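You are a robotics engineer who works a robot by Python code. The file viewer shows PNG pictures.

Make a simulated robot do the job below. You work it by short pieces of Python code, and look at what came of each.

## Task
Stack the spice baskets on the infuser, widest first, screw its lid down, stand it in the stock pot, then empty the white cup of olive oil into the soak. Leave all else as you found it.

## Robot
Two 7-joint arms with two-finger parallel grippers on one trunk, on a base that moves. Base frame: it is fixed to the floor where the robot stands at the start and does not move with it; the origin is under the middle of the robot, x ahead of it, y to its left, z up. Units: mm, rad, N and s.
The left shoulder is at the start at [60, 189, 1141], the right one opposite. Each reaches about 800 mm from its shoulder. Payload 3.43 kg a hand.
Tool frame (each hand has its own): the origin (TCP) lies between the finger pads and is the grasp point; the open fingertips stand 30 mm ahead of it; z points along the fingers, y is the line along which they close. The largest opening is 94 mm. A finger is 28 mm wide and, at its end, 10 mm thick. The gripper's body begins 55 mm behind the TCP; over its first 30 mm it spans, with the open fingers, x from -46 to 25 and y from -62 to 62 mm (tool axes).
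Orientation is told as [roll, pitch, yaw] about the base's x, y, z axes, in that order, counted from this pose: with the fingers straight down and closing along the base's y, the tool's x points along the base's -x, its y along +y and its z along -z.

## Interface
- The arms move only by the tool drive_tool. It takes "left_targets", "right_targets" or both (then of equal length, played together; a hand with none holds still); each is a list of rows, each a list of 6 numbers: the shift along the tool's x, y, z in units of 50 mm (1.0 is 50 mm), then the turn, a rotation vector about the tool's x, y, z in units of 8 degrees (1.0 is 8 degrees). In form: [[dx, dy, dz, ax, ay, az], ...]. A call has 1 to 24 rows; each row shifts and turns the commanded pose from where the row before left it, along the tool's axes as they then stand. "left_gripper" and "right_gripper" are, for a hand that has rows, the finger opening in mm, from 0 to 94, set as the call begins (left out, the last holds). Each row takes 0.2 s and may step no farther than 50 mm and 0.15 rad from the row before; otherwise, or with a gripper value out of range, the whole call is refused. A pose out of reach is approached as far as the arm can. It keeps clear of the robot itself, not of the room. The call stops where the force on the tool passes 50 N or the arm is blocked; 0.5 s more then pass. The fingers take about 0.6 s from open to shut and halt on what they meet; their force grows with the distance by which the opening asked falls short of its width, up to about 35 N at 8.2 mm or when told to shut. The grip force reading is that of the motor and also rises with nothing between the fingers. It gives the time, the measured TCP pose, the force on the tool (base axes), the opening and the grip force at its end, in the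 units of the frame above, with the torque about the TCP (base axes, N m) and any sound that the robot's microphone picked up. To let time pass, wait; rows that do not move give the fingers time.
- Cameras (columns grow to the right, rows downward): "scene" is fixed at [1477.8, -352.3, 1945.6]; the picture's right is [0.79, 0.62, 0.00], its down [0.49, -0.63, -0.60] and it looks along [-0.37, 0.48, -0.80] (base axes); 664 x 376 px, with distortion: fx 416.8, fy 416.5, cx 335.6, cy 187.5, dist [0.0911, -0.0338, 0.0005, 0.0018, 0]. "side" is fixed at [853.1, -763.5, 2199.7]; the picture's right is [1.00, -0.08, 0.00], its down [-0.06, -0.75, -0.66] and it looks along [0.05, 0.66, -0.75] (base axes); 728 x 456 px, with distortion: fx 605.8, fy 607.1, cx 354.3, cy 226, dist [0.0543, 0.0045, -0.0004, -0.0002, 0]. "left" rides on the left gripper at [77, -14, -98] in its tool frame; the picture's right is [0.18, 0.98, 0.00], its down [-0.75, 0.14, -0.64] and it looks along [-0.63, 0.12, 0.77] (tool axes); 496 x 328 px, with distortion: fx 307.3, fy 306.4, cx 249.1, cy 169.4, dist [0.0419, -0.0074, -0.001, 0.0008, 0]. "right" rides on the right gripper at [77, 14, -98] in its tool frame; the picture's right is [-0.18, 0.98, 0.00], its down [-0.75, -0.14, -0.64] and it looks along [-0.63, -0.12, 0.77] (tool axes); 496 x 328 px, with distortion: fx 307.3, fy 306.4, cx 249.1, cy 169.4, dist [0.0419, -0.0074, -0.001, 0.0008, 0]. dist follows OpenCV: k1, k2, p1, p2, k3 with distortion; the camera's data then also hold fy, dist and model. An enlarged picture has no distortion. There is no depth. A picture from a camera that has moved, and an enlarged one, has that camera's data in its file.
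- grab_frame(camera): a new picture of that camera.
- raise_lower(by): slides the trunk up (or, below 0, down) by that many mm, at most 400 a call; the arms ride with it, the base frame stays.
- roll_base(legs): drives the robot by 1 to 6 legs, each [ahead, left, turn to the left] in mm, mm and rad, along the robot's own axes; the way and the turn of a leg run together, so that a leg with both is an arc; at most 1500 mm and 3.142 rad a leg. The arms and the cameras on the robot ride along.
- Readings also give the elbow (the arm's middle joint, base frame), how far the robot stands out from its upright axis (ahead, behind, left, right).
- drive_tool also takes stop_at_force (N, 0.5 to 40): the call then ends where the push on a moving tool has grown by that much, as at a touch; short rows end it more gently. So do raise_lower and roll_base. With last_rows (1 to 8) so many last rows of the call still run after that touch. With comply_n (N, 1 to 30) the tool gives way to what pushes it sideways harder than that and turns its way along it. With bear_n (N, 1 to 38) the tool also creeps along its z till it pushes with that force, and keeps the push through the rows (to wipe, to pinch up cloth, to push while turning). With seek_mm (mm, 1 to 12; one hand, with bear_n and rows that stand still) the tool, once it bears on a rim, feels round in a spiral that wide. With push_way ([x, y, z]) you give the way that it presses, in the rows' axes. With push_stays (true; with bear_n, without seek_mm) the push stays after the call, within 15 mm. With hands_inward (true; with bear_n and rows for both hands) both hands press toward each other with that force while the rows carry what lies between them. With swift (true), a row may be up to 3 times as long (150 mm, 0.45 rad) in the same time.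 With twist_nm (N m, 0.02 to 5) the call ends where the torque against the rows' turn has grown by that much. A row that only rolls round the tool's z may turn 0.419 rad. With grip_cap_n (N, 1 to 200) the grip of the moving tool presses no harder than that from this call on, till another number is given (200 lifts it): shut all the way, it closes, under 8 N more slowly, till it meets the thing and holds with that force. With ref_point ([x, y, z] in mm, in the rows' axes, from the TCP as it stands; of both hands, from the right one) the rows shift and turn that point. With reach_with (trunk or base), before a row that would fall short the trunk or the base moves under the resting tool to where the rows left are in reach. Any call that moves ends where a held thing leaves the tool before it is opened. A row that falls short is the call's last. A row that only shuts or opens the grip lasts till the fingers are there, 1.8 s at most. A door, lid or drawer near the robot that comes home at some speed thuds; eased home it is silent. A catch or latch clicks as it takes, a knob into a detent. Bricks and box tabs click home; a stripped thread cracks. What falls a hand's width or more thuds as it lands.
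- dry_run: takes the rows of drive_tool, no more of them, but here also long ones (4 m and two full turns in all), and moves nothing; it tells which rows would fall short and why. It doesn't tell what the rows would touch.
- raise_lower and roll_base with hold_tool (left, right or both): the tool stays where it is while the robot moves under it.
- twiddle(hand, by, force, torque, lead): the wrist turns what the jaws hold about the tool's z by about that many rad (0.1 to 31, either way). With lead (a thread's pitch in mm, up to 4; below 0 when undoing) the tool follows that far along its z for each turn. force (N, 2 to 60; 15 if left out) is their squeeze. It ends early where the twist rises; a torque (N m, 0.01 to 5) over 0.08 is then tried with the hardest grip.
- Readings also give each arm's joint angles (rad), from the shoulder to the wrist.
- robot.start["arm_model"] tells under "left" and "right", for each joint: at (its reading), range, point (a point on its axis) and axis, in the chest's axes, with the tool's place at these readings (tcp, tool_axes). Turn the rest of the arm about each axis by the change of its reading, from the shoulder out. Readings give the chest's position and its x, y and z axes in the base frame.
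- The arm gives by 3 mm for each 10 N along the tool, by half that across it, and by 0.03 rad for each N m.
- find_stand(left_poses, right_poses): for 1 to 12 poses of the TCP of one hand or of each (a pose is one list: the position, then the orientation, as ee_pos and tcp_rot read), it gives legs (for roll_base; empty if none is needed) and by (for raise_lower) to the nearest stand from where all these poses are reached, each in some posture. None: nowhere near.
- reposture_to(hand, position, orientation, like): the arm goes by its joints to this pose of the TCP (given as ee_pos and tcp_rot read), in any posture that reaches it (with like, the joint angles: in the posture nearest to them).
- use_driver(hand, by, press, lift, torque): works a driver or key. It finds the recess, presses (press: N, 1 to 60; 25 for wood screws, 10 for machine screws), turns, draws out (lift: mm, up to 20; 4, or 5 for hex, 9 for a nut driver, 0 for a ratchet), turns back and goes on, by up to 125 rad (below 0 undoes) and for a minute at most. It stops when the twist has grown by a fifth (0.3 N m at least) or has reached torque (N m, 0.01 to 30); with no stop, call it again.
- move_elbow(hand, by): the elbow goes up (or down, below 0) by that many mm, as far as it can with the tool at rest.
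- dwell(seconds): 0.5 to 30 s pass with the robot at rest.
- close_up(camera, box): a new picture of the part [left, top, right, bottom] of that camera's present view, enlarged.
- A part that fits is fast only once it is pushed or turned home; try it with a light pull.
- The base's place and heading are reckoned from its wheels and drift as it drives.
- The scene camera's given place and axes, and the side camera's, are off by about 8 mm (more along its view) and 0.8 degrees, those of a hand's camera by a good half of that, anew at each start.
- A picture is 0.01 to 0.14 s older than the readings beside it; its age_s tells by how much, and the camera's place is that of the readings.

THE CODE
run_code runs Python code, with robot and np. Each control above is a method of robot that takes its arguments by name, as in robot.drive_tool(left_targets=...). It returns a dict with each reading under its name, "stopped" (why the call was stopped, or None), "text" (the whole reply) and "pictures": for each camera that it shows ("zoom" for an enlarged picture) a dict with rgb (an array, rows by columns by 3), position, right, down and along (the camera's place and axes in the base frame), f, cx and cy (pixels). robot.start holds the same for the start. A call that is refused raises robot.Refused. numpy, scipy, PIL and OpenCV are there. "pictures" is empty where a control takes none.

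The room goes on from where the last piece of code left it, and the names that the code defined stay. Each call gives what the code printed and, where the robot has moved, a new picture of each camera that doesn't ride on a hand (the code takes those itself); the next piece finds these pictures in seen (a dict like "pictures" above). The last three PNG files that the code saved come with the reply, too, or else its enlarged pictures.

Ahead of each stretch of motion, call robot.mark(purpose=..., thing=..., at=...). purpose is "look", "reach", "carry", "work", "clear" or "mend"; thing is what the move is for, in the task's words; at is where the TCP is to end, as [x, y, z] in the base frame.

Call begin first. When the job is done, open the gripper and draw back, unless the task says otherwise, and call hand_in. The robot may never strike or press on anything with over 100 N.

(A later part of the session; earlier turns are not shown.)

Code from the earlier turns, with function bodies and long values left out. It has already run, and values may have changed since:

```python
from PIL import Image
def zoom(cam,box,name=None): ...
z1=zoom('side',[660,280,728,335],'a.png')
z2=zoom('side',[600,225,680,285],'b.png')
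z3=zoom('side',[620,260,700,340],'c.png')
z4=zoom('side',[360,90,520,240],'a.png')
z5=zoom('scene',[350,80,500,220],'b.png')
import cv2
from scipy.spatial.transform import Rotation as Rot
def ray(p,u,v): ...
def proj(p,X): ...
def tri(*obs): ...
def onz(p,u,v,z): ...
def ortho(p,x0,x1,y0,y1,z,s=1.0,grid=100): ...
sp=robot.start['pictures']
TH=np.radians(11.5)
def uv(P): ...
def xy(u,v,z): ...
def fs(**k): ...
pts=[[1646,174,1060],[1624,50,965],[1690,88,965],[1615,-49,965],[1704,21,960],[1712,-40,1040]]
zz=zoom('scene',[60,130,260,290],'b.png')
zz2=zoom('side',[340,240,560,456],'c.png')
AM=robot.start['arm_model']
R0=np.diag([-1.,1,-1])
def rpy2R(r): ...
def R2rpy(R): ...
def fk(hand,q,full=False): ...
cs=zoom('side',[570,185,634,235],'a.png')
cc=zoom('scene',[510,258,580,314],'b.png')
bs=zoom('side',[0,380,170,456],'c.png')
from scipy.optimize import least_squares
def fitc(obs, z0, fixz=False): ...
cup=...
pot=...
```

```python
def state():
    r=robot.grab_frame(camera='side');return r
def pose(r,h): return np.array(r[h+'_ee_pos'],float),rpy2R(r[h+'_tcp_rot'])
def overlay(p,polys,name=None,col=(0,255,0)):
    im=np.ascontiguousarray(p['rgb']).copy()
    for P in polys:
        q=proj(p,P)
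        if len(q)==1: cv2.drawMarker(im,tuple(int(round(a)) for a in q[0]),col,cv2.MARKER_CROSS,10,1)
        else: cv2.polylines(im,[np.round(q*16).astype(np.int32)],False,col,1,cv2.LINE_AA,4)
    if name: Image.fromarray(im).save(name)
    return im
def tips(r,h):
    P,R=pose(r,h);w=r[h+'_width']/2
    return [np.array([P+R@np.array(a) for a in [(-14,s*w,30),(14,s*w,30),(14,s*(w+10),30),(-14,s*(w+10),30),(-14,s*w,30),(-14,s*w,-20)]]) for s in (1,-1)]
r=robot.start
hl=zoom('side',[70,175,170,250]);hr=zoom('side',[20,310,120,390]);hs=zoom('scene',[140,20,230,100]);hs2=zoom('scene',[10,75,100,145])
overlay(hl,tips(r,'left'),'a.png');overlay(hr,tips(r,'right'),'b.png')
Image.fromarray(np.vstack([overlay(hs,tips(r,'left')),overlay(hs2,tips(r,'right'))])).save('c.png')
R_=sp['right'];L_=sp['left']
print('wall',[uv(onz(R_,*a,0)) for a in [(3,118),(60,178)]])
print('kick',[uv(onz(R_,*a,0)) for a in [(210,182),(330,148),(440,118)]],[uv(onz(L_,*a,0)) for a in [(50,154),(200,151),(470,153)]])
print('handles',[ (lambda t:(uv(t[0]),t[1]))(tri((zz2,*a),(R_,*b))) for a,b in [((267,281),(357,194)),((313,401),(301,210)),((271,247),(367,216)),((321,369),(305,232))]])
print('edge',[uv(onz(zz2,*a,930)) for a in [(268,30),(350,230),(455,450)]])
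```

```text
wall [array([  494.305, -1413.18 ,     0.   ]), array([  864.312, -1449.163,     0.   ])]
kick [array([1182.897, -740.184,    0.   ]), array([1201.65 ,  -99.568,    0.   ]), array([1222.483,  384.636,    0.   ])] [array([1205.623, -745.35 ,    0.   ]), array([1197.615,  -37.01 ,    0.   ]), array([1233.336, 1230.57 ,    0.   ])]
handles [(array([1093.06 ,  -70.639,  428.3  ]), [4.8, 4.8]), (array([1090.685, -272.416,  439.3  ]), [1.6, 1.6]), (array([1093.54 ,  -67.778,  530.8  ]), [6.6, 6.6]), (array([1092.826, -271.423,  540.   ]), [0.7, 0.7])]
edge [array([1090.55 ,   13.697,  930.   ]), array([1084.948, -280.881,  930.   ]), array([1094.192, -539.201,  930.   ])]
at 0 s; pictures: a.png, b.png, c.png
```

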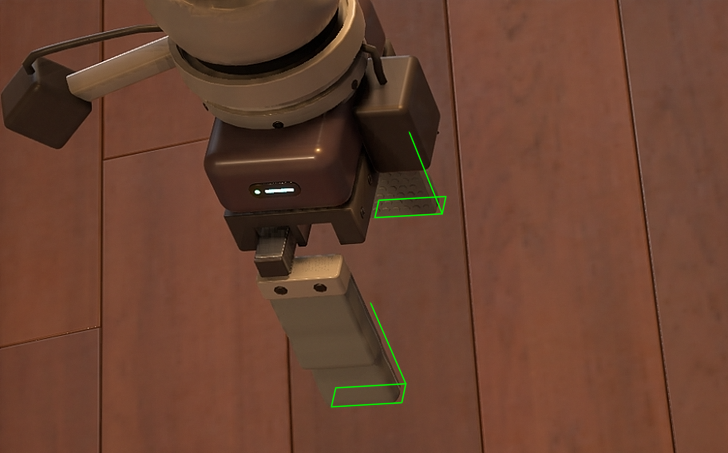

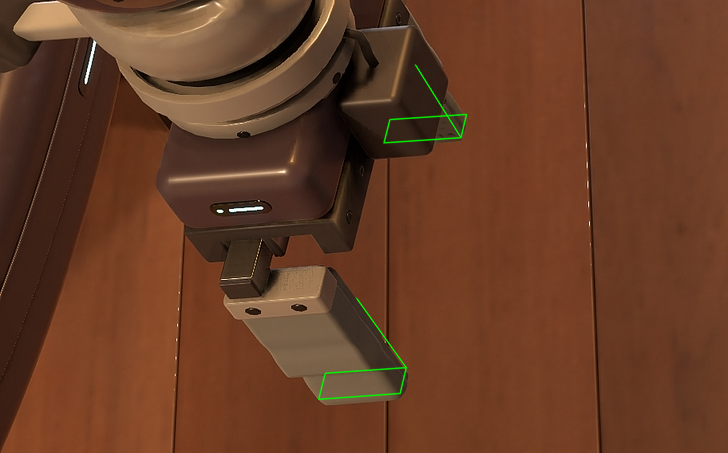

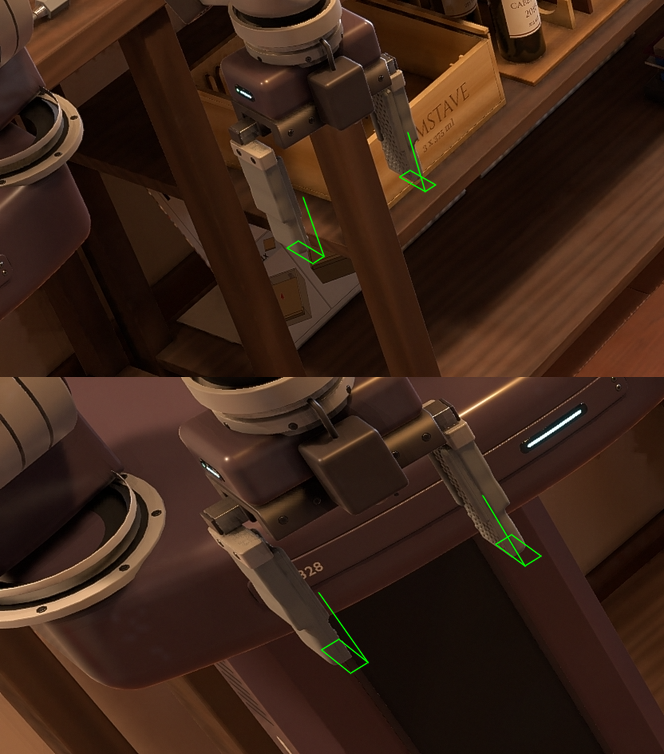

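```python
Rz=lambda a:Rot.from_euler('z',a).as_matrix()
def ori(phi,tilt,roll=0):
    # phi: heading of the fingers against the counter's depth axis, tilt from straight down (degrees)
    return Rz(TH+np.radians(phi))@Rot.from_euler('y',-np.radians(tilt)).as_matrix()@R0@Rz(np.radians(roll))
def rows_of(P0,Ra,poses):
    rows=[]
    for P,R in poses:
        rows.append(list(Ra.T@(P-P0)/50)+list(np.degrees(Rot.from_matrix(Ra.T@R).as_rotvec())/8));P0,Ra=P,R
    return [[float(a) for a in r] for r in rows]
def ik(h,P,R,q0,C,Rc,w=0.02):
    lo,hi=np.array(AM[h]['range']).T
    Pc=Rc.T@(P-C);Rr=Rc.T@R;q0=np.clip(q0,lo+.011,hi-.011)
    def f(q):
        p,r=fk(h,q);return np.r_[(p-Pc)/100,Rot.from_matrix(r@Rr.T).as_rotvec()*2,w*(q-q0)]
    s=least_squares(f,q0,bounds=(lo+.01,hi-.01));p,r=fk(h,s.x)
    return s.x,np.linalg.norm(p-Pc),np.degrees(Rot.from_matrix(r@Rr.T).magnitude())
CA=xy(865,-280,1341);RA=Rz(TH-np.pi/2)
F=(1270,-600)
Lp=[('post',xy(1645,-159,995),ori(17,20)),('F',xy(*F,985),ori(-20,20)),('black',xy(1600,-273,977),ori(0,20)),('F',xy(*F,1070),ori(-20,20)),('red',xy(1672,-249,977),ori(0,25)),('green',xy(1572,-368,977),ori(0,20)),('lid',xy(1671,-317,979),ori(0,22)),('knob',xy(1670,-382,1075),ori(0,15)),('F',xy(*F,1170),ori(-20,15)),('Fd',xy(*F,1120),ori(-50,0))]
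Rp=[('pre',xy(F[0]-100,F[1]+45,1060),ori(-24,45)),('hold',xy(F[0]-19,F[1]+8,968),ori(-24,45))]
r=robot.start
C0=np.array(r['chest position']);Rc0=np.array(r['chest axes']).T
for h,L in [('left',Lp),('right',Rp)]:
    q=np.array(r[h+'_joint angles'])
    for n,P,R in L:
        q,e,a=ik(h,P,R,q,CA,RA,0.005);print(h,n,q.round(2),round(e,1),round(a,1))
    for i in range(0,len(L),5):
        ps=[(C0+Rc0@RA.T@(P-CA),Rc0@RA.T@R) for n,P,R in L[i:i+5]]
        try: print(robot.dry_run(**{h+'_targets':rows_of(*pose(r,h),ps)})['text'])
        except robot.Refused as e: print('refused',e)
```

```text
left post [ 1.87  1.47  0.02  0.78 -0.    0.52  0.  ] 0.0 0.0
left F [ 0.57  0.83  0.51  1.92  0.5  -0.45  0.17] 0.0 0.0
left black [ 1.71  1.24  0.16  1.19  0.24  0.2  -0.36] 0.0 0.0
left F [ 0.57  0.6   0.39  2.14  0.69 -0.33 -0.04] 0.0 0.0
left red [ 1.74  1.55 -0.06  0.85  0.19  0.38 -0.33] 0.0 0.0
left green [ 1.51  1.06  0.43  1.2  -0.21  0.11  0.27] 0.0 0.0
left lid [ 1.61  1.46  0.12  0.72  0.03  0.46 -0.07] 0.0 0.0
left knob [ 1.5   1.31  0.05  0.76 -0.03  0.77  0.09] 0.0 0.0
left F [ 0.6  -0.    0.78  1.87 -0.5   0.32  1.08] 0.0 0.0
left Fd [ 0.69  0.24  0.75  1.7  -0.    0.45  0.01] 0.0 0.0
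left hand would fall short: row 5 (row 5: joint 5 at its end (1 is at the shoulder); short by 28.0 mm and 0.017 rad; another posture of the arm reaches the last pose; with reach_with the robot looks for a place from which the rows are in reach)
every row is in reach
right pre [-1.16  0.82  0.53  1.48  0.01 -0.47 -0.01] 0.0 0.0
right hold [-1.16  1.38  0.27  0.94  0.02 -0.23 -0.01] 0.0 0.0
right hand would fall short: row 2 (row 2: the arm would meet the robot's body; short by 17.0 mm and 0.0 rad; another posture of the arm reaches the last pose; with reach_with the robot looks for a place from which the rows are in reach)
at 0 s; pictures: scene, side
```

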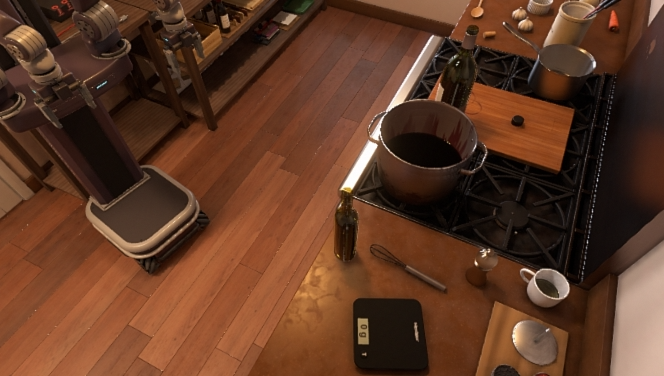

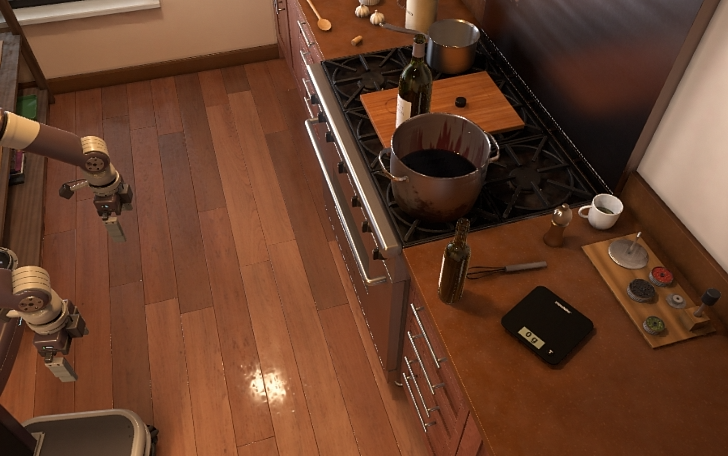

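```python
def shoulder(h,C,Rc): return C+Rc@np.array(AM[h]['point'][1])
def azi(h,P,C,Rc):
    d=P-shoulder(h,C,Rc);return np.degrees(np.arctan2(d[1],d[0])-TH)
def dry_at(h,L,C,Rc):
    ps=[(C0+Rc0@Rc.T@(P-C),Rc0@Rc.T@R) for P,R in L]
    try: return robot.dry_run(**{h+'_targets':rows_of(*pose(r,h),ps)})['text']
    except robot.Refused as e: return 'refused '+str(e)
for zs in [1341,1300]:
  CA=xy(865,-280,zs)
  for F in [(1270,-630),(1260,-660),(1280,-680)]:
    Pf=xy(*F,968);a=azi('right',Pf,CA,RA);d=np.array([np.cos(TH+np.radians(a)),np.sin(TH+np.radians(a)),0])
    print(zs,F,round(a),dry_at('right',[(Pf-120*d+[0,0,80],ori(a,45)),(Pf-20*d,ori(a,45))],CA,RA))
CA=xy(865,-280,1341);F=(1260,-660)
def pl(u,v,z,t): P=xy(u,v,z);return (P,ori(azi('left',P,CA,RA),t))
L=[pl(1500,-400,1150,20),pl(1645,-159,995,20),pl(1500,-400,1100,20),pl(*F,985,20),pl(1500,-400,1100,20),pl(1600,-273,977,20),pl(1500,-400,1100,20),pl(*F,1070,20),pl(1500,-400,1100,22),pl(1672,-249,977,25)]
print(dry_at('left',L,CA,RA))
```

```text
1341 (1270, -630) -26 right hand would fall short: row 1, 2 (row 1: joint 3 at its end (1 is at the shoulder); short by 67.0 mm and 0.192 rad; another posture of the arm reaches the last pose; with reach_with the robot looks for a place from which the rows are in reach)
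1341 (1260, -660) -29 right hand would fall short: row 1, 2 (row 1: joint 3 at its end (1 is at the shoulder); short by 54.0 mm and 0.14 rad; another posture of the arm reaches the last pose; with reach_with the robot looks for a place from which the rows are in reach)
1341 (1280, -680) -29 every row is in reach
1300 (1270, -630) -26 every row is in reach
1300 (1260, -660) -29 every row is in reach
1300 (1280, -680) -29 every row is in reach
every row is in reach
at 0 s; pictures: scene, side
```

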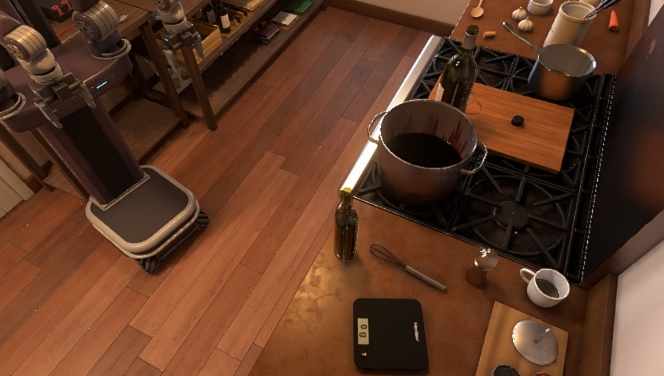

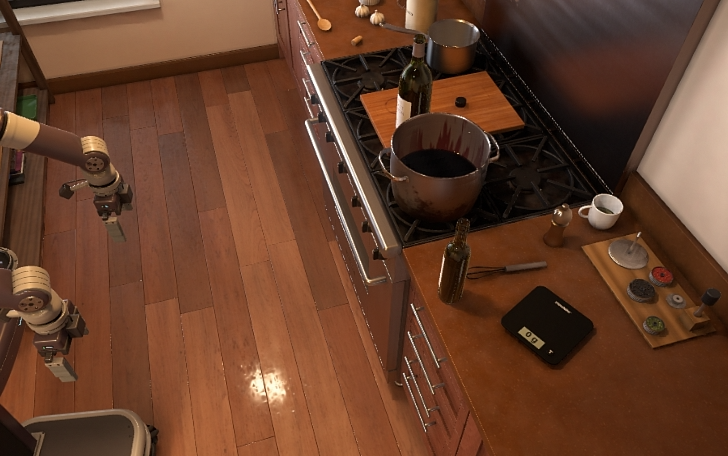

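```python
a=zoom('scene',[0,0,200,130]);b=zoom('side',[415,210,495,310]);c=zoom('scene',[310,180,390,270])
box=lambda x0,x1,y0,y1,z:np.array([[x0,y0,z],[x1,y0,z],[x1,y1,z],[x0,y1,z],[x0,y0,z]])
overlay(a,[box(-100,130,-271,271,1020),[[60,189,1041]],[[60,-189,1041]]],'a.png')
circ=lambda c,r,z=None:np.array([[c[0]+r*np.cos(t),c[1]+r*np.sin(t),c[2] if z is None else z] for t in np.linspace(0,2*np.pi,49)])
bt=np.array([1160.3,93.8,1209])
overlay(b,[circ(bt,14),circ(bt,30,930),circ(bt,30,1100)],'b.png');overlay(c,[circ(bt,14),circ(bt,30,930),circ(bt,30,1100)],'c.png')
```

```text
at 0 s; pictures: a.png, b.png, c.png
```

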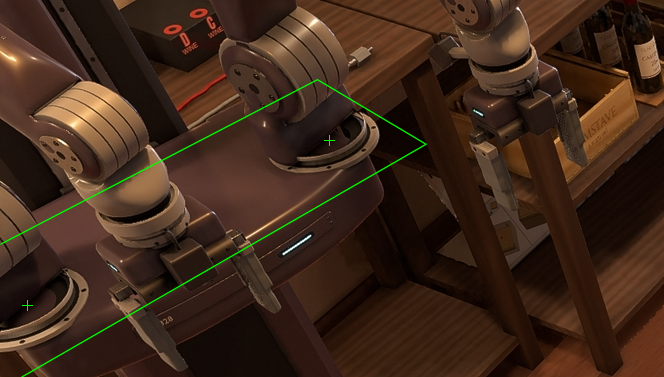

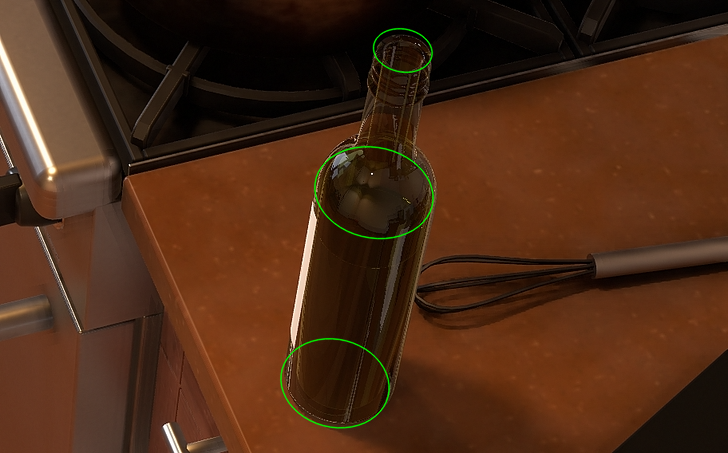

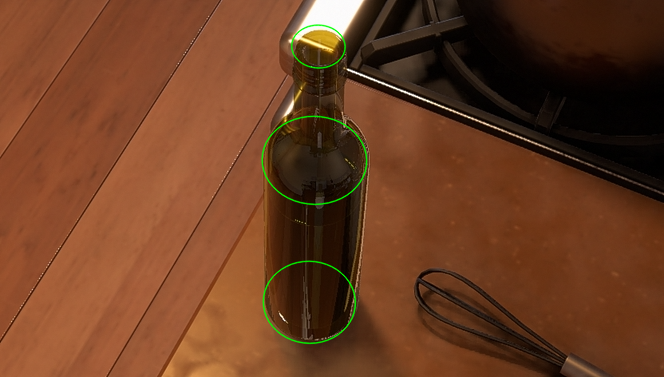

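```python
def show(r,h=None):
    print('t',r['t'],'stopped',r['stopped'])
    for hh in ([h] if h else ['left','right']):
        P,R=pose(r,hh)
        print(hh,'uv',uv(P).round(1),'tilt %.1f'%np.degrees(np.arccos(-R[2,2])),'F',r[hh+'_ft_force'],'T',r[hh+'_torque'],'w',r[hh+'_width'],'g',r[hh+'_gripper_force'],'q',np.round(r[hh+'_joint angles'],2))
    for l in r['text'].split('\n'):
        if not l.startswith(('left_','right_','t:','trunk','robot x','stands','chest')): print('  |',l)
def chest(r): return np.array(r['chest position'],float),np.array(r['chest axes'],float).T
robot.mark(purpose='reach',thing='infuser',at=[float(a) for a in xy(1645,-159,995)])
r=robot.raise_lower(by=160);show(r)
x,y,h=r['robot x, y, heading'];psi=TH-np.pi/2-h
d=Rz(-h)@(xy(730,-280,0)-[x,y,0]);b=Rz(-psi/2)@d*(psi/2)/np.sin(psi/2);print(b,psi)
r=robot.roll_base(legs=[[float(b[0]),float(b[1]),float(psi)]]);show(r)
x,y,h=r['robot x, y, heading'];print(uv([x,y,0]),np.degrees(h-TH))
```

```text
t 2.5 stopped None
left uv [ 410.3  211.1 1239.1] tilt 0.2 F [-0.6, 0.7, -0.7] T [-0.05, -0.01, -0.01] w 93.9 g 0.1 q [ 0.32  0.06  0.26  1.99  0.    0.84 -0.32]
right uv [ 312.3 -159.8 1274.7] tilt 0.1 F [-0.6, -0.2, 0.0] T [0.01, -0.01, -0.02] w 93.7 g 0.0 q [-0.33 -0.04  0.21  2.04  0.    0.94  0.33]
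[737.276 420.147   0.   ] -1.3690834628155488
t 6.9 stopped None
left uv [1011.7 -662.3 1240.7] tilt 0.2 F [0.2, -0.1, -1.0] T [0.02, 0.0, 0.02] w 93.9 g 0.0 q [ 0.32  0.05  0.26  1.99  0.    0.84 -0.32]
right uv [ 630.  -623.6 1273.7] tilt 0.2 F [1.1, -1.1, -0.8] T [0.02, 0.01, -0.05] w 93.7 g 0.0 q [-0.33 -0.05  0.21  2.04  0.    0.94  0.33]
  | cut short: leg 1
[ 734.525 -287.513    0.   ] -92.45893645198532
at 7 s; pictures: scene, side
```

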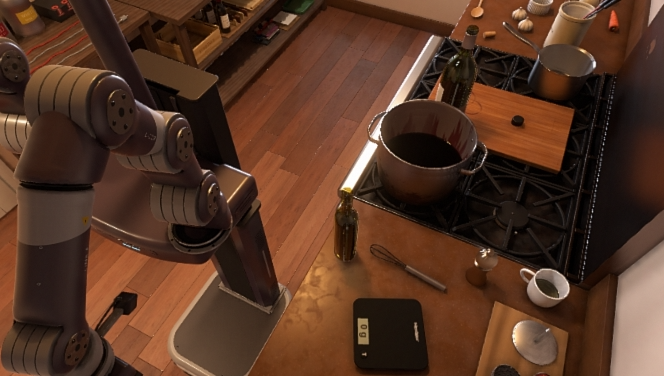

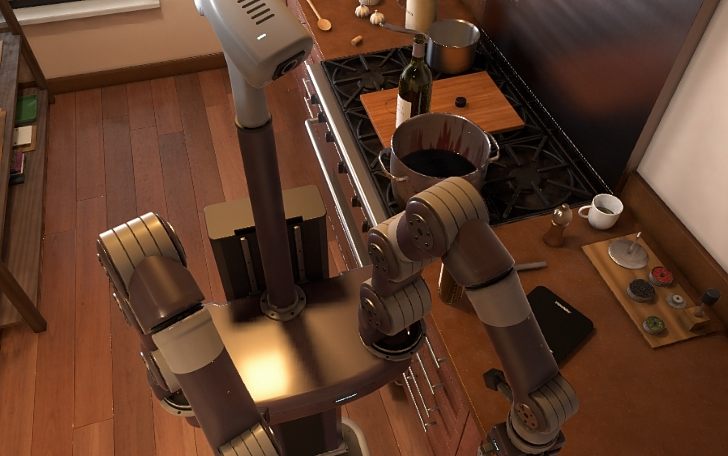

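```python
print(r['text'])
C,Rc=chest(r)
a=zoom('side',[330,270,450,380]);b=zoom('scene',[150,170,270,280]);c=zoom('side',[230,270,400,420])
def cc_(p,rad): return np.array([C+Rc@(np.array(p)+[rad*np.cos(t),rad*np.sin(t),0]) for t in np.linspace(0,2*np.pi,49)])
Image.fromarray(a['rgb']).save('a.png');Image.fromarray(b['rgb']).save('b.png')
# the same ring at the start
st=np.vstack([robot.grab_frame(camera='left')['pictures']['left']['rgb'],robot.grab_frame(camera='right')['pictures']['right']['rgb']]);Image.fromarray(st).save('c.png')
overlay(a,[cc_([59.2,188.4,-99.5],62)],'a.png');overlay(b,[cc_([59.2,188.4,-99.5],62)],'b.png')
```

```text
t: 6.9
left_ee_pos: [1123.4, -447.3, 1240.7]
left_tcp_rot: [-0.002, 0.002, -1.41]
left_ft_force: [0.2, -0.1, -1.0]
left_torque: [0.02, 0.0, 0.02]
left_width: 93.9
left_gripper_force: 0.0
left_joint angles: [0.323, 0.051, 0.257, 1.991, 0.0, 0.845, -0.323]
left_elbow: [1018.0, -244.8, 1599.7]
right_ee_pos: [741.7, -485.5, 1273.7]
right_tcp_rot: [-0.002, 0.003, -1.407]
right_ft_force: [1.1, -1.1, -0.8]
right_torque: [0.02, 0.01, -0.05]
right_width: 93.7
right_gripper_force: 0.0
right_joint angles: [-0.33, -0.049, 0.206, 2.044, 0.0, 0.942, 0.33]
right_elbow: [628.7, -271.4, 1614.6]
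trunk travel left (down, up): [-873.0, 117.0]
robot x, y, heading: [777.1, -135.3, -1.413]
stands out: [412.0, 259.0, 352.0, 270.0]
chest position: [783.0, -140.7, 1301.4]
chest axes: [[0.1607, -0.987, -0.0023], [0.987, 0.1607, -0.0015], [0.0018, -0.002, 1.0]]
cut short: leg 1
at 7 s; pictures: c.png, a.png, b.png
```

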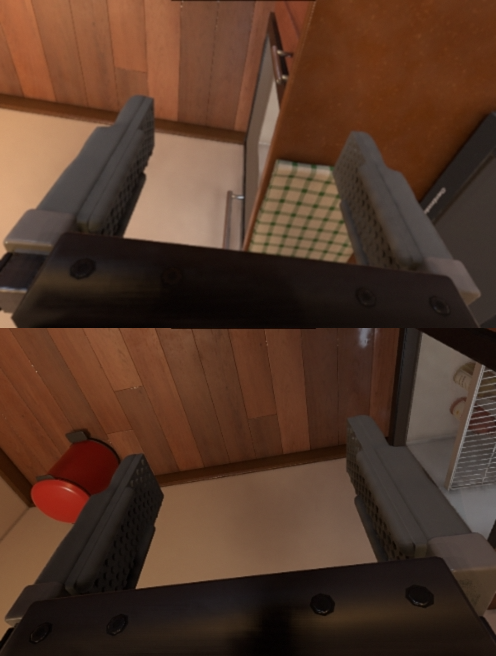

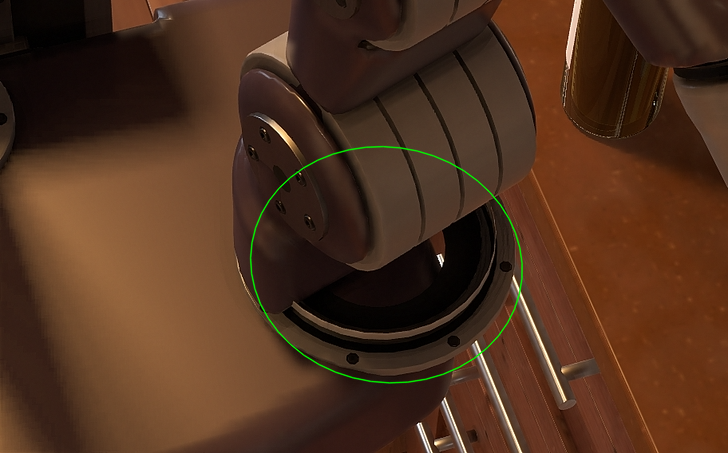

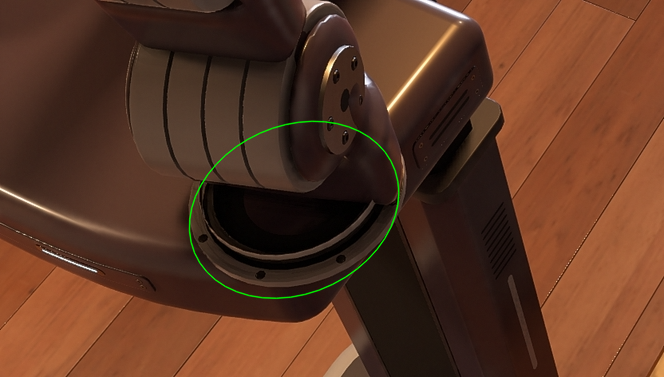

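```python
Lc=robot.grab_frame(camera='left')['pictures']['left']
print('towel',[uv(onz(Lc,*a,932)) for a in [(279,160),(335,167)]],'tray',[uv(onz(Lc,*a,935)) for a in [(424,200),(490,113)]],'edge',[uv(onz(Lc,*a,930)) for a in [(316,2),(272,150),(248,230)]])
Image.fromarray(ortho(Lc,1100,1800,-900,-300,930,1.0)).save('a.png')
```

```text
towel [array([1096.929, -889.38 ,  932.   ]), array([1193.592, -890.406,  932.   ])] tray [array([1376.041, -939.93 ,  935.   ]), array([1377.885, -759.178,  935.   ])] edge [array([1091.071, -654.584,  930.   ]), array([1081.814, -872.227,  930.   ]), array([ 1072.219, -1079.42 ,   930.   ])]
at 7 s; pictures: a.png
```

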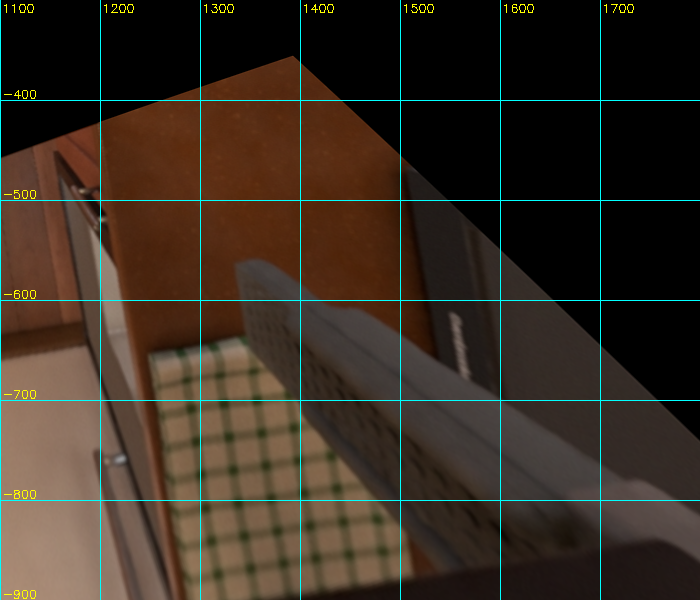

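```python
def drive_to(r,u,v,head):
    x,y,h=r['robot x, y, heading'];psi=TH+np.radians(head)-h
    d=Rz(-h)@(xy(u,v,0)-[x,y,0]);b=Rz(-psi/2)@d*((psi/2)/np.sin(psi/2) if abs(psi)>1e-4 else 1)
    return [float(b[0]),float(b[1]),float(psi)]
leg=drive_to(r,860,-280,-90);print(leg)
r=robot.roll_base(legs=[leg]);show(r)
x,y,h=r['robot x, y, heading'];print(uv([x,y,0]),np.degrees(h-TH));C,Rc=chest(r);print(uv(C),uv(shoulder('left',C,Rc)),uv(shoulder('right',C,Rc)))
```

```text
[-10.203957366523525, 125.29452622321787, 0.04291653718445132]
t 8.8 stopped None
left uv [1152.3 -641.8 1239. ] tilt 0.1 F [0.7, 0.1, 0.4] T [0.03, 0.01, 0.0] w 93.9 g 0.1 q [ 0.32  0.06  0.26  1.99  0.    0.84 -0.32]
right uv [ 769.6 -619.  1274.2] tilt 0.2 F [0.2, -0.2, -0.7] T [-0.01, 0.01, 0.03] w 93.7 g 0.0 q [-0.33 -0.04  0.21  2.04  0.    0.94  0.33]
[ 862.425 -283.838    0.   ] -89.65144325584428
[ 863.566 -282.744 1300.4  ] [1052.058 -341.243 1300.67 ] [ 674.453 -342.449 1300.948]
at 9 s; pictures: scene, side
```

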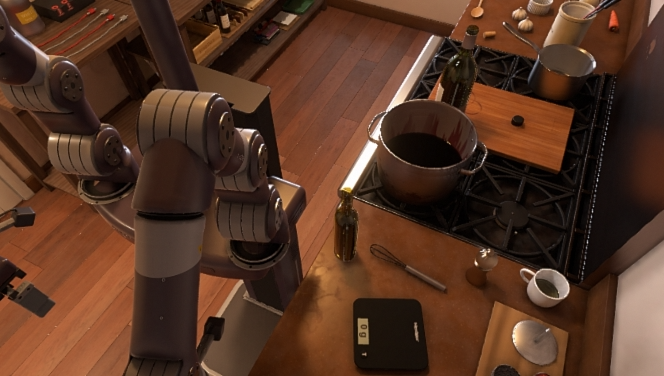

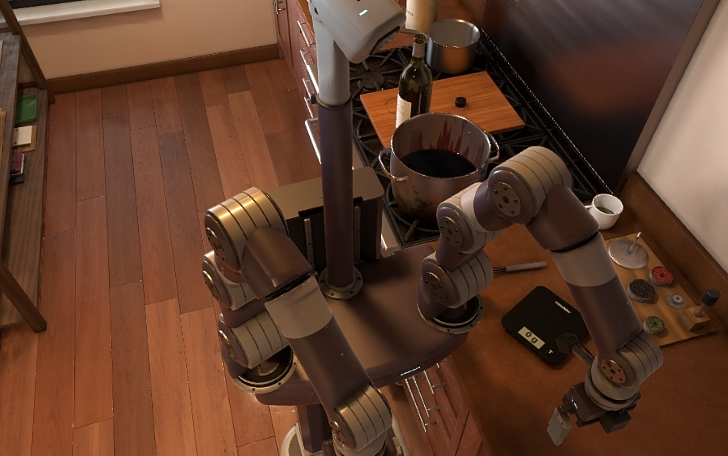

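```python
from scipy.interpolate import PchipInterpolator,CubicSpline
from scipy.spatial.transform import RotationSpline,Slerp
def plan(P0,Ra,wps,step=42,astep=0.13,nmin=1,ease=True,n=None):
    Ps=np.array([P0]+[w[0] for w in wps]);Rs=Rot.from_matrix(np.array([Ra]+[w[1] for w in wps]))
    seg=np.maximum(np.maximum(np.linalg.norm(np.diff(Ps,axis=0),axis=1)/step,(Rs[:-1].inv()*Rs[1:]).magnitude()/astep),1e-3)
    s=np.r_[0,np.cumsum(seg)];fp=PchipInterpolator(s,Ps) if len(s)>2 else (lambda t:Ps[0]+np.outer(np.atleast_1d(t)/s[-1],Ps[1]-Ps[0]));fr=Slerp(s,Rs)
    t=np.linspace(0,s[-1],600);Pd=fp(t);Rd=fr(t)
    L=np.r_[0,np.cumsum(np.maximum(np.linalg.norm(np.diff(Pd,axis=0),axis=1)/step,(Rd[:-1].inv()*Rd[1:]).magnitude()/astep)+1e-9)]
    N=max(nmin,int(np.ceil(L[-1]+(2 if ease and L[-1]>1.5 else 0)))) if n is None else n
    w=np.ones(N)
    if ease and N>=4: w[0]=.4;w[1]=.8;w[-1]=.3;w[-2]=.7
    tt=np.clip(np.interp(np.cumsum(w)/w.sum()*L[-1],L,t),0,s[-1])
    return [(p,R) for p,R in zip(fp(tt),fr(tt).as_matrix())]
CMD={}
def cur(h): return pose(r,h)
def move(h,wps,grip=None,step=42,astep=0.13,nmin=1,ease=True,dry=True,still=0,frm=None,quiet=False,**k):
    global r
    P0,Ra=frm if frm is not None else CMD.get(h,cur(h))
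    ps=plan(P0,Ra,wps,step,astep,nmin,ease);rows=rows_of(P0,Ra,ps)+[[0.]*6]*still
    assert len(rows)<=24,len(rows)
    if dry:
        t=robot.dry_run(**{h+'_targets':rows})['text']
        if 'every row' not in t: raise Exception(t)
    a={h+'_targets':rows}
    if grip is not None: a[h+'_gripper']=grip
    r=robot.drive_tool(**a,**k)
    CMD.pop(h,None)
    P,R=cur(h)
    if not quiet: show(r,h);print('  rows',len(rows),'err',(uv(P)-uv(wps[-1][0])).round(1),'deg %.2f'%np.degrees(Rot.from_matrix(R@wps[-1][1].T).magnitude()))
    return r
def grip(h,w,n=1,**k):
    global r
    r=robot.drive_tool(**{h+'_targets':[[0.]*6]*n,h+'_gripper':w},**k);show(r,h);return r
def mark(p,t,P): robot.mark(purpose=p,thing=t,at=[float(a) for a in P])
def pl(u,v,z,t,h='left'):
    P=xy(u,v,z);return (P,ori(azi(h,P,*chest(r)),t))
def pic(h,name=None,s=2):
    p=robot.grab_frame(camera=h)['pictures'][h]
    if name: Image.fromarray(cv2.resize(p['rgb'][::-1,::-1],None,fx=s,fy=s,interpolation=cv2.INTER_CUBIC)).save(name)
    return p
mark('reach','infuser',xy(1645,-159,995))
move('left',[pl(1380,-520,1170,10),pl(1515,-320,1080,20)],grip=70)
A1=pic('left','a.png')
```

```text
t 12.6 stopped None
left uv [1514.9 -319.  1082.6] tilt 20.0 F [0.6, 0.8, -0.2] T [-0.02, 0.01, 0.02] w 69.9 g 0.0 q [ 1.62  0.54  0.45  1.65  0.01  0.15 -0.01]
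  | left joints allow a turn about the tool's z of: [2.967, -2.967]
  rows 17 err [-0.1  1.   2.6] deg 0.13
at 13 s; pictures: scene, side, a.png
```

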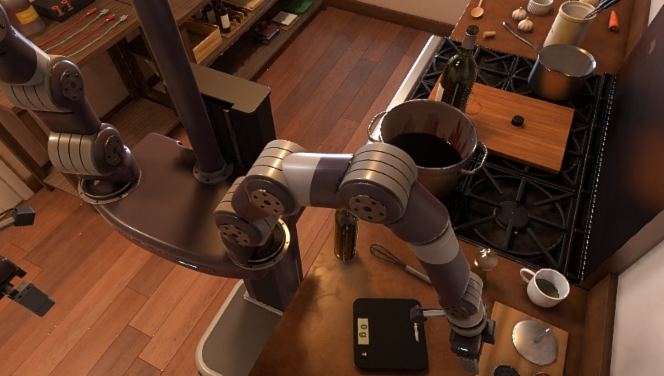

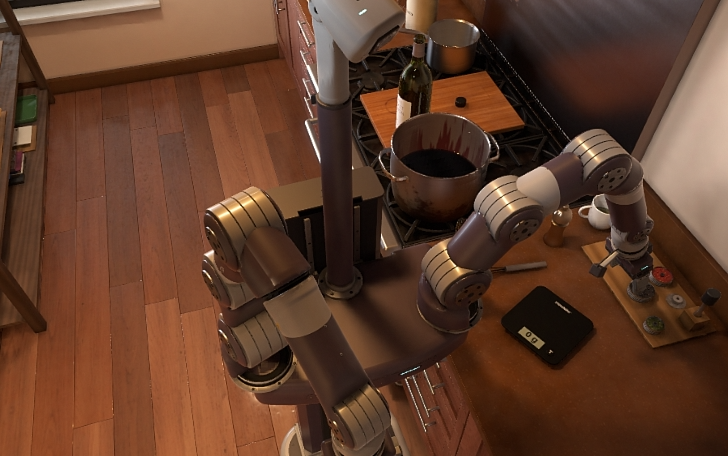

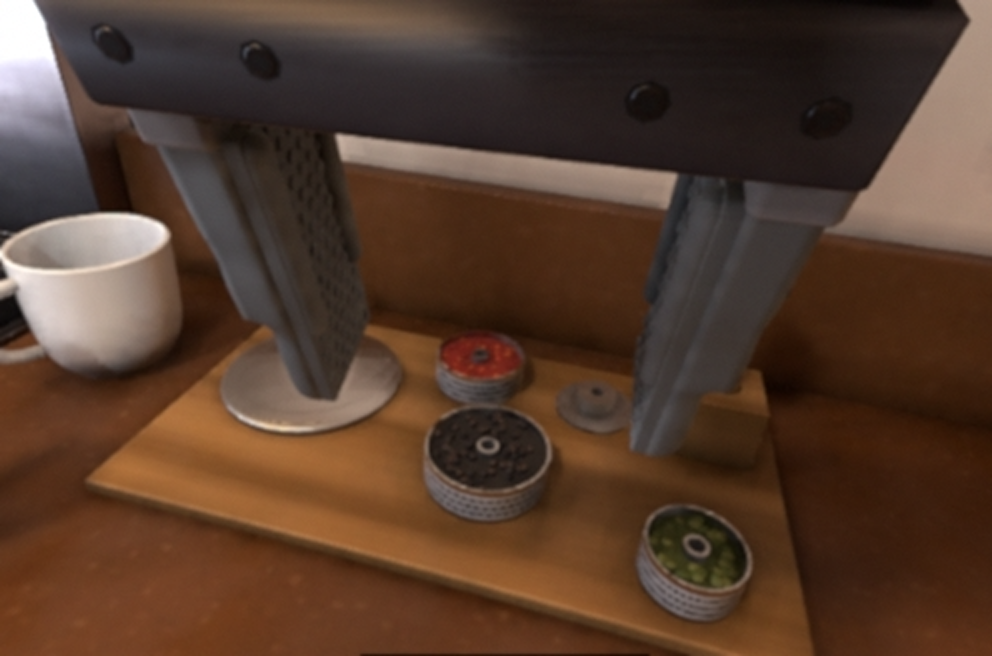

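```python
def upright(p):
    q=dict(p);H,W=p['rgb'].shape[:2]
    q['rgb']=np.ascontiguousarray(p['rgb'][::-1,::-1]);q['right']=-np.array(p['right']);q['down']=-np.array(p['down']);q['cx']=W-1-p['cx'];q['cy']=H-1-p['cy']
    return q
def hz(h,P,half,name=None,gain=1.0):
    # enlarged, upright picture of a hand camera round the point P
    p=robot.grab_frame(camera=h)['pictures'][h];c=proj(p,P)[0];hv=half*328/496
    c=np.clip(c,[half,hv],[496-half,328-hv])
    z=upright(robot.close_up(camera=h,box=[float(c[0]-half),float(c[1]-hv),float(c[0]+half),float(c[1]+hv)])['pictures']['zoom'])
    if name: big(z,name,gain=gain)
    return z
def big(z,name,polys=[],s=2,gain=1.0):
    q=scaled(z,s);q['rgb']=np.clip(q['rgb']*float(gain),0,255).astype(np.uint8);overlay(q,polys,name)
def scaled(z,s=2):
    q=dict(z);q['rgb']=cv2.resize(z['rgb'],None,fx=s,fy=s,interpolation=cv2.INTER_CUBIC);q['f']=z['f']*s;q['cx']=(z['cx']+.5)*s-.5;q['cy']=(z['cy']+.5)*s-.5
    if 'fy' in z:q['fy']=z['fy']*s
    return q
B1=scaled(hz('left',xy(1635,-262,955),80,'a.png',1.3));B2=scaled(hz('left',xy(1676,-330,955),55,'b.png',1.3));B3=scaled(hz('left',xy(1577,-368,955),55,'c.png',1.3));B4=scaled(hz('left',xy(1648,-158,950),60));print(B1['rgb'].shape,B1['f'],B1['cx'],B1['cy'])
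```

```text
(648, 992, 3) 1888.4 729.3 42.89999999999998
at 13 s; pictures: a.png, b.png, c.png
```

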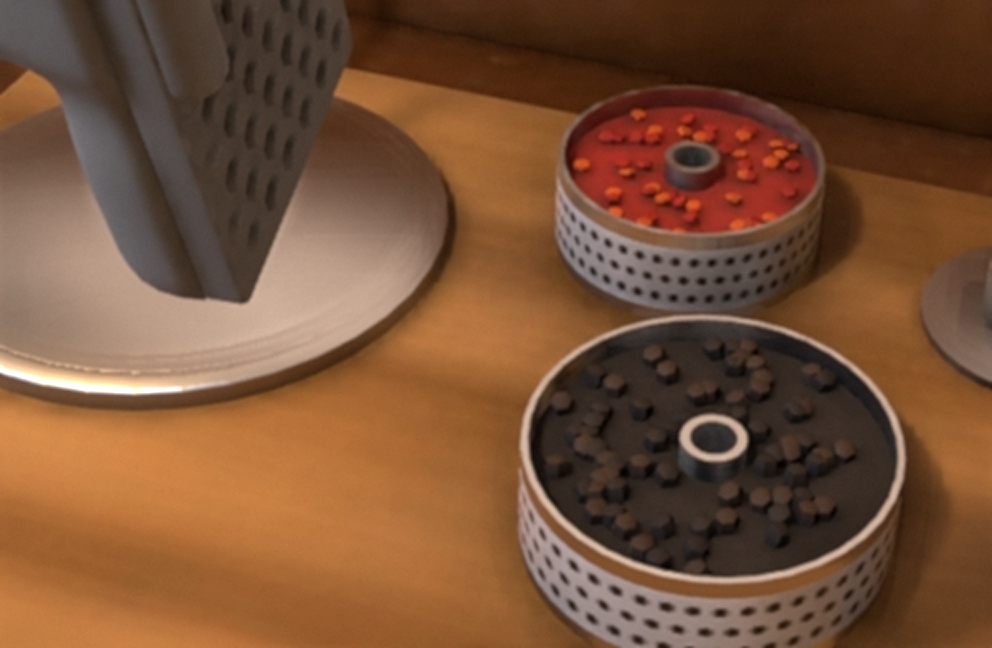

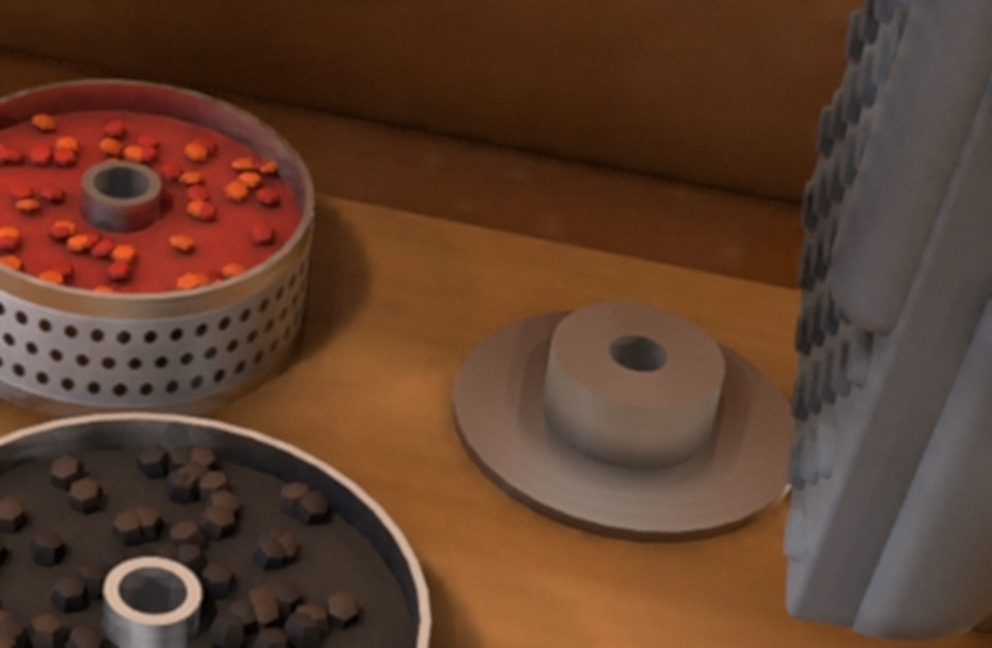

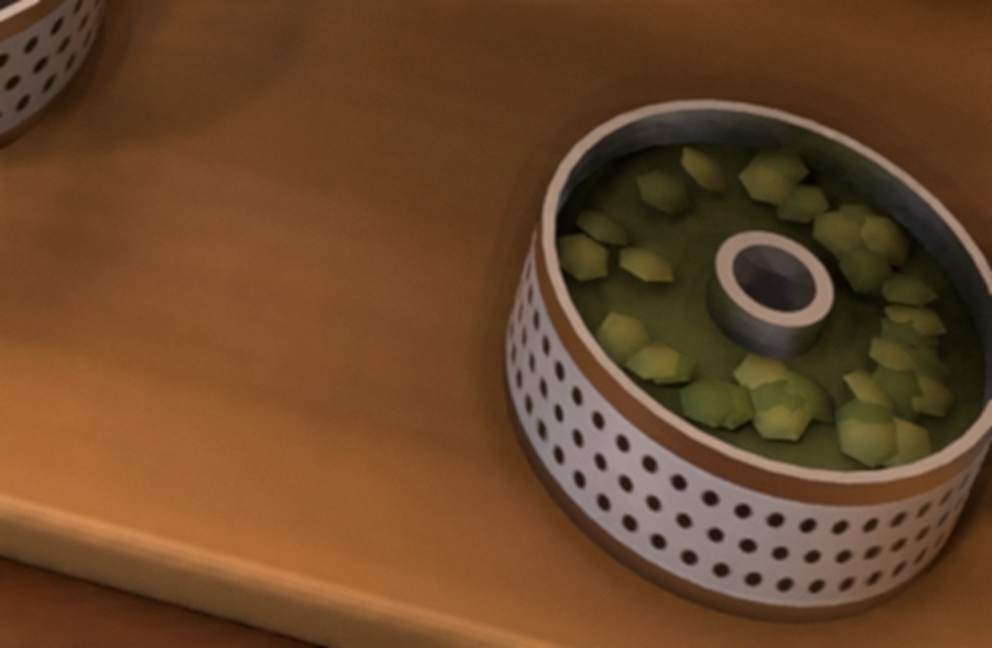

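```python
def rep(n,c): print(n,uv(c[0]).round(1),'d %.1f res %.2f'%(2*c[1],c[2]))
blk=[(520,440),(560,365),(640,322),(700,315),(790,332),(870,385),(905,452),(880,525),(810,572),(725,584),(630,566),(550,513)]
red=[(558,160),(585,112),(670,85),(750,94),(810,132),(825,165),(800,213),(720,238),(640,228),(578,196)]
grn=[(540,222),(565,155),(630,111),(700,99),(800,117),(900,173),(975,252),(960,455),(860,484),(760,466),(660,412),(570,310)]
for z in [958,962,966]:
    rep('black',fitc([(B1,blk)],z,True));rep('red',fitc([(B1,red)],z,True));rep('green',fitc([(B3,grn)],z,True))
rep('green hole',fitc([(B3,[(733,267),(745,248),(765,244),(800,260),(816,290),(805,307),(785,312),(750,297)])],962,True))
rep('black hole',fitc([(B1,[(689,438),(699,424),(714,421),(730,426),(738,440),(729,453),(713,457),(697,451)])],962,True))
rep('lid hole',fitc([(B2,[(609,351),(618,339),(637,335),(658,342),(668,355),(659,367),(640,371),(619,364)])],954,True))
rep('lid hub',fitc([(B2,[(549,345),(570,314),(630,300),(695,320),(724,362),(700,396),(640,408),(575,388)])],954,True))
rep('lid flange',fitc([(B2,[(453,398),(480,345),(550,314),(760,368),(770,497),(670,530),(560,510),(480,455)])],944,True))
def height_of(p,c,rad,px,z0):
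    f=lambda z:np.array([np.linalg.norm(onz(p,u,v,z[0])[:2]-c[:2])-rad for u,v in px])
    return least_squares(f,[z0]).x[0]
g=fitc([(B3,grn)],962,True);print('green bottom',height_of(B3,g[0],g[1],[(800,620),(700,598),(600,535),(900,592)],942))
g=fitc([(B1,red)],962,True);print('red bottom',height_of(B1,g[0],g[1],[(690,318),(600,296),(780,299)],942))
g=fitc([(B2,[(549,345),(570,314),(630,300),(695,320),(724,362),(700,396),(640,408),(575,388)])],954,True);print('hub bottom',height_of(B2,g[0],g[1],[(635,464),(575,447),(695,450)],944))
rep('disc',fitc([(B1,[(447,205),(425,150),(370,110),(410,285),(300,358),(130,388),(20,375)])],946,True))
big(B4,'a.png',s=1,gain=1.2)
```

```text
black [1616.  -302.2  958. ] d 56.0 res 0.65
red [1686.4 -282.   958. ] d 48.2 res 0.44
green [1585.8 -390.6  958. ] d 38.8 res 0.55
black [1611.7 -303.   962. ] d 54.8 res 0.63
red [1680.6 -283.2  962. ] d 47.2 res 0.43
green [1582.1 -389.5  962. ] d 38.0 res 0.53
black [1607.4 -303.8  966. ] d 53.6 res 0.62
red [1674.7 -284.4  966. ] d 46.2 res 0.42
green [1578.4 -388.4  966. ] d 37.2 res 0.52
green hole [1582.1 -389.6  962. ] d 6.7 res 0.07
black hole [1611.7 -303.   962. ] d 7.2 res 0.17
lid hole [1676.6 -346.9  954. ] d 6.9 res 0.19
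lid hub [1676.5 -346.6  954. ] d 20.7 res 0.56
lid flange [1677.8 -346.8  944. ] d 41.2 res 0.32
green bottom 944.7480509721107
red bottom 945.0002205474508
hub bottom 945.8050754839916
disc [1658.  -196.6  946. ] d 92.3 res 0.34
at 13 s; pictures: a.png
```

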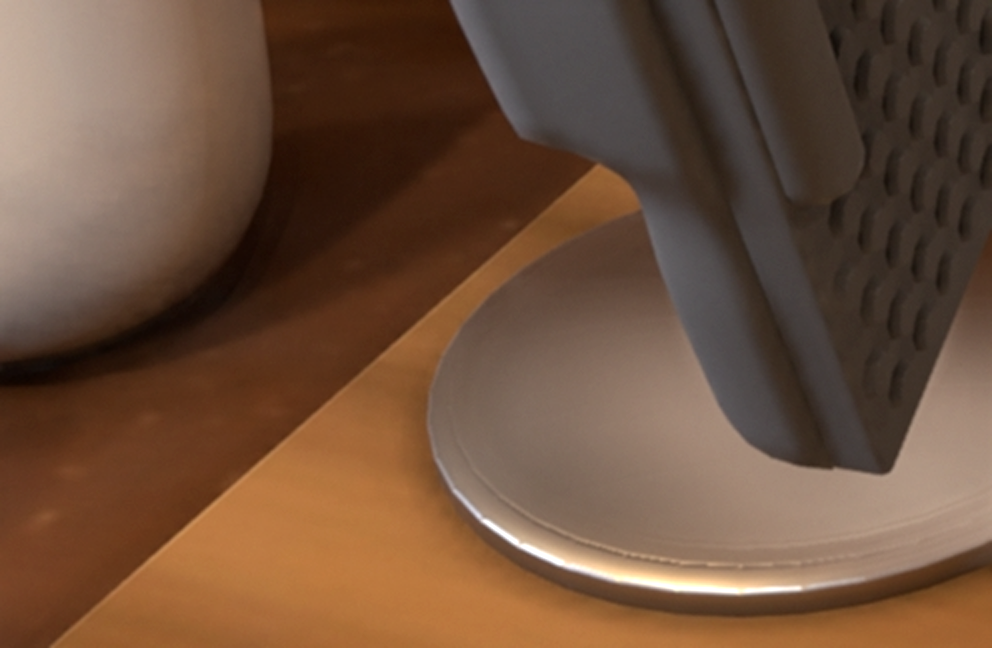

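```python
P,R=cur('left');c=proj(sp['side'],P)[0];print(c)
a=zoom('side',[c[0]-55,c[1]-35,c[0]+55,c[1]+45]);c=proj(sp['scene'],P)[0];print(c)
b=zoom('scene',[405,290,525,376])
cam=A1['position']
big(a,'a.png',tips(r,'left')+[[cam]],s=1.4,gain=1.4);big(b,'b.png',tips(r,'left')+[[cam]],s=1.4,gain=1.4)
big(upright(A1),'c.png',tips(r,'left'),s=2,gain=1.2)
```

```text
[637.233 283.   ]
[473.278 363.267]
at 13 s; pictures: a.png, b.png, c.png
```

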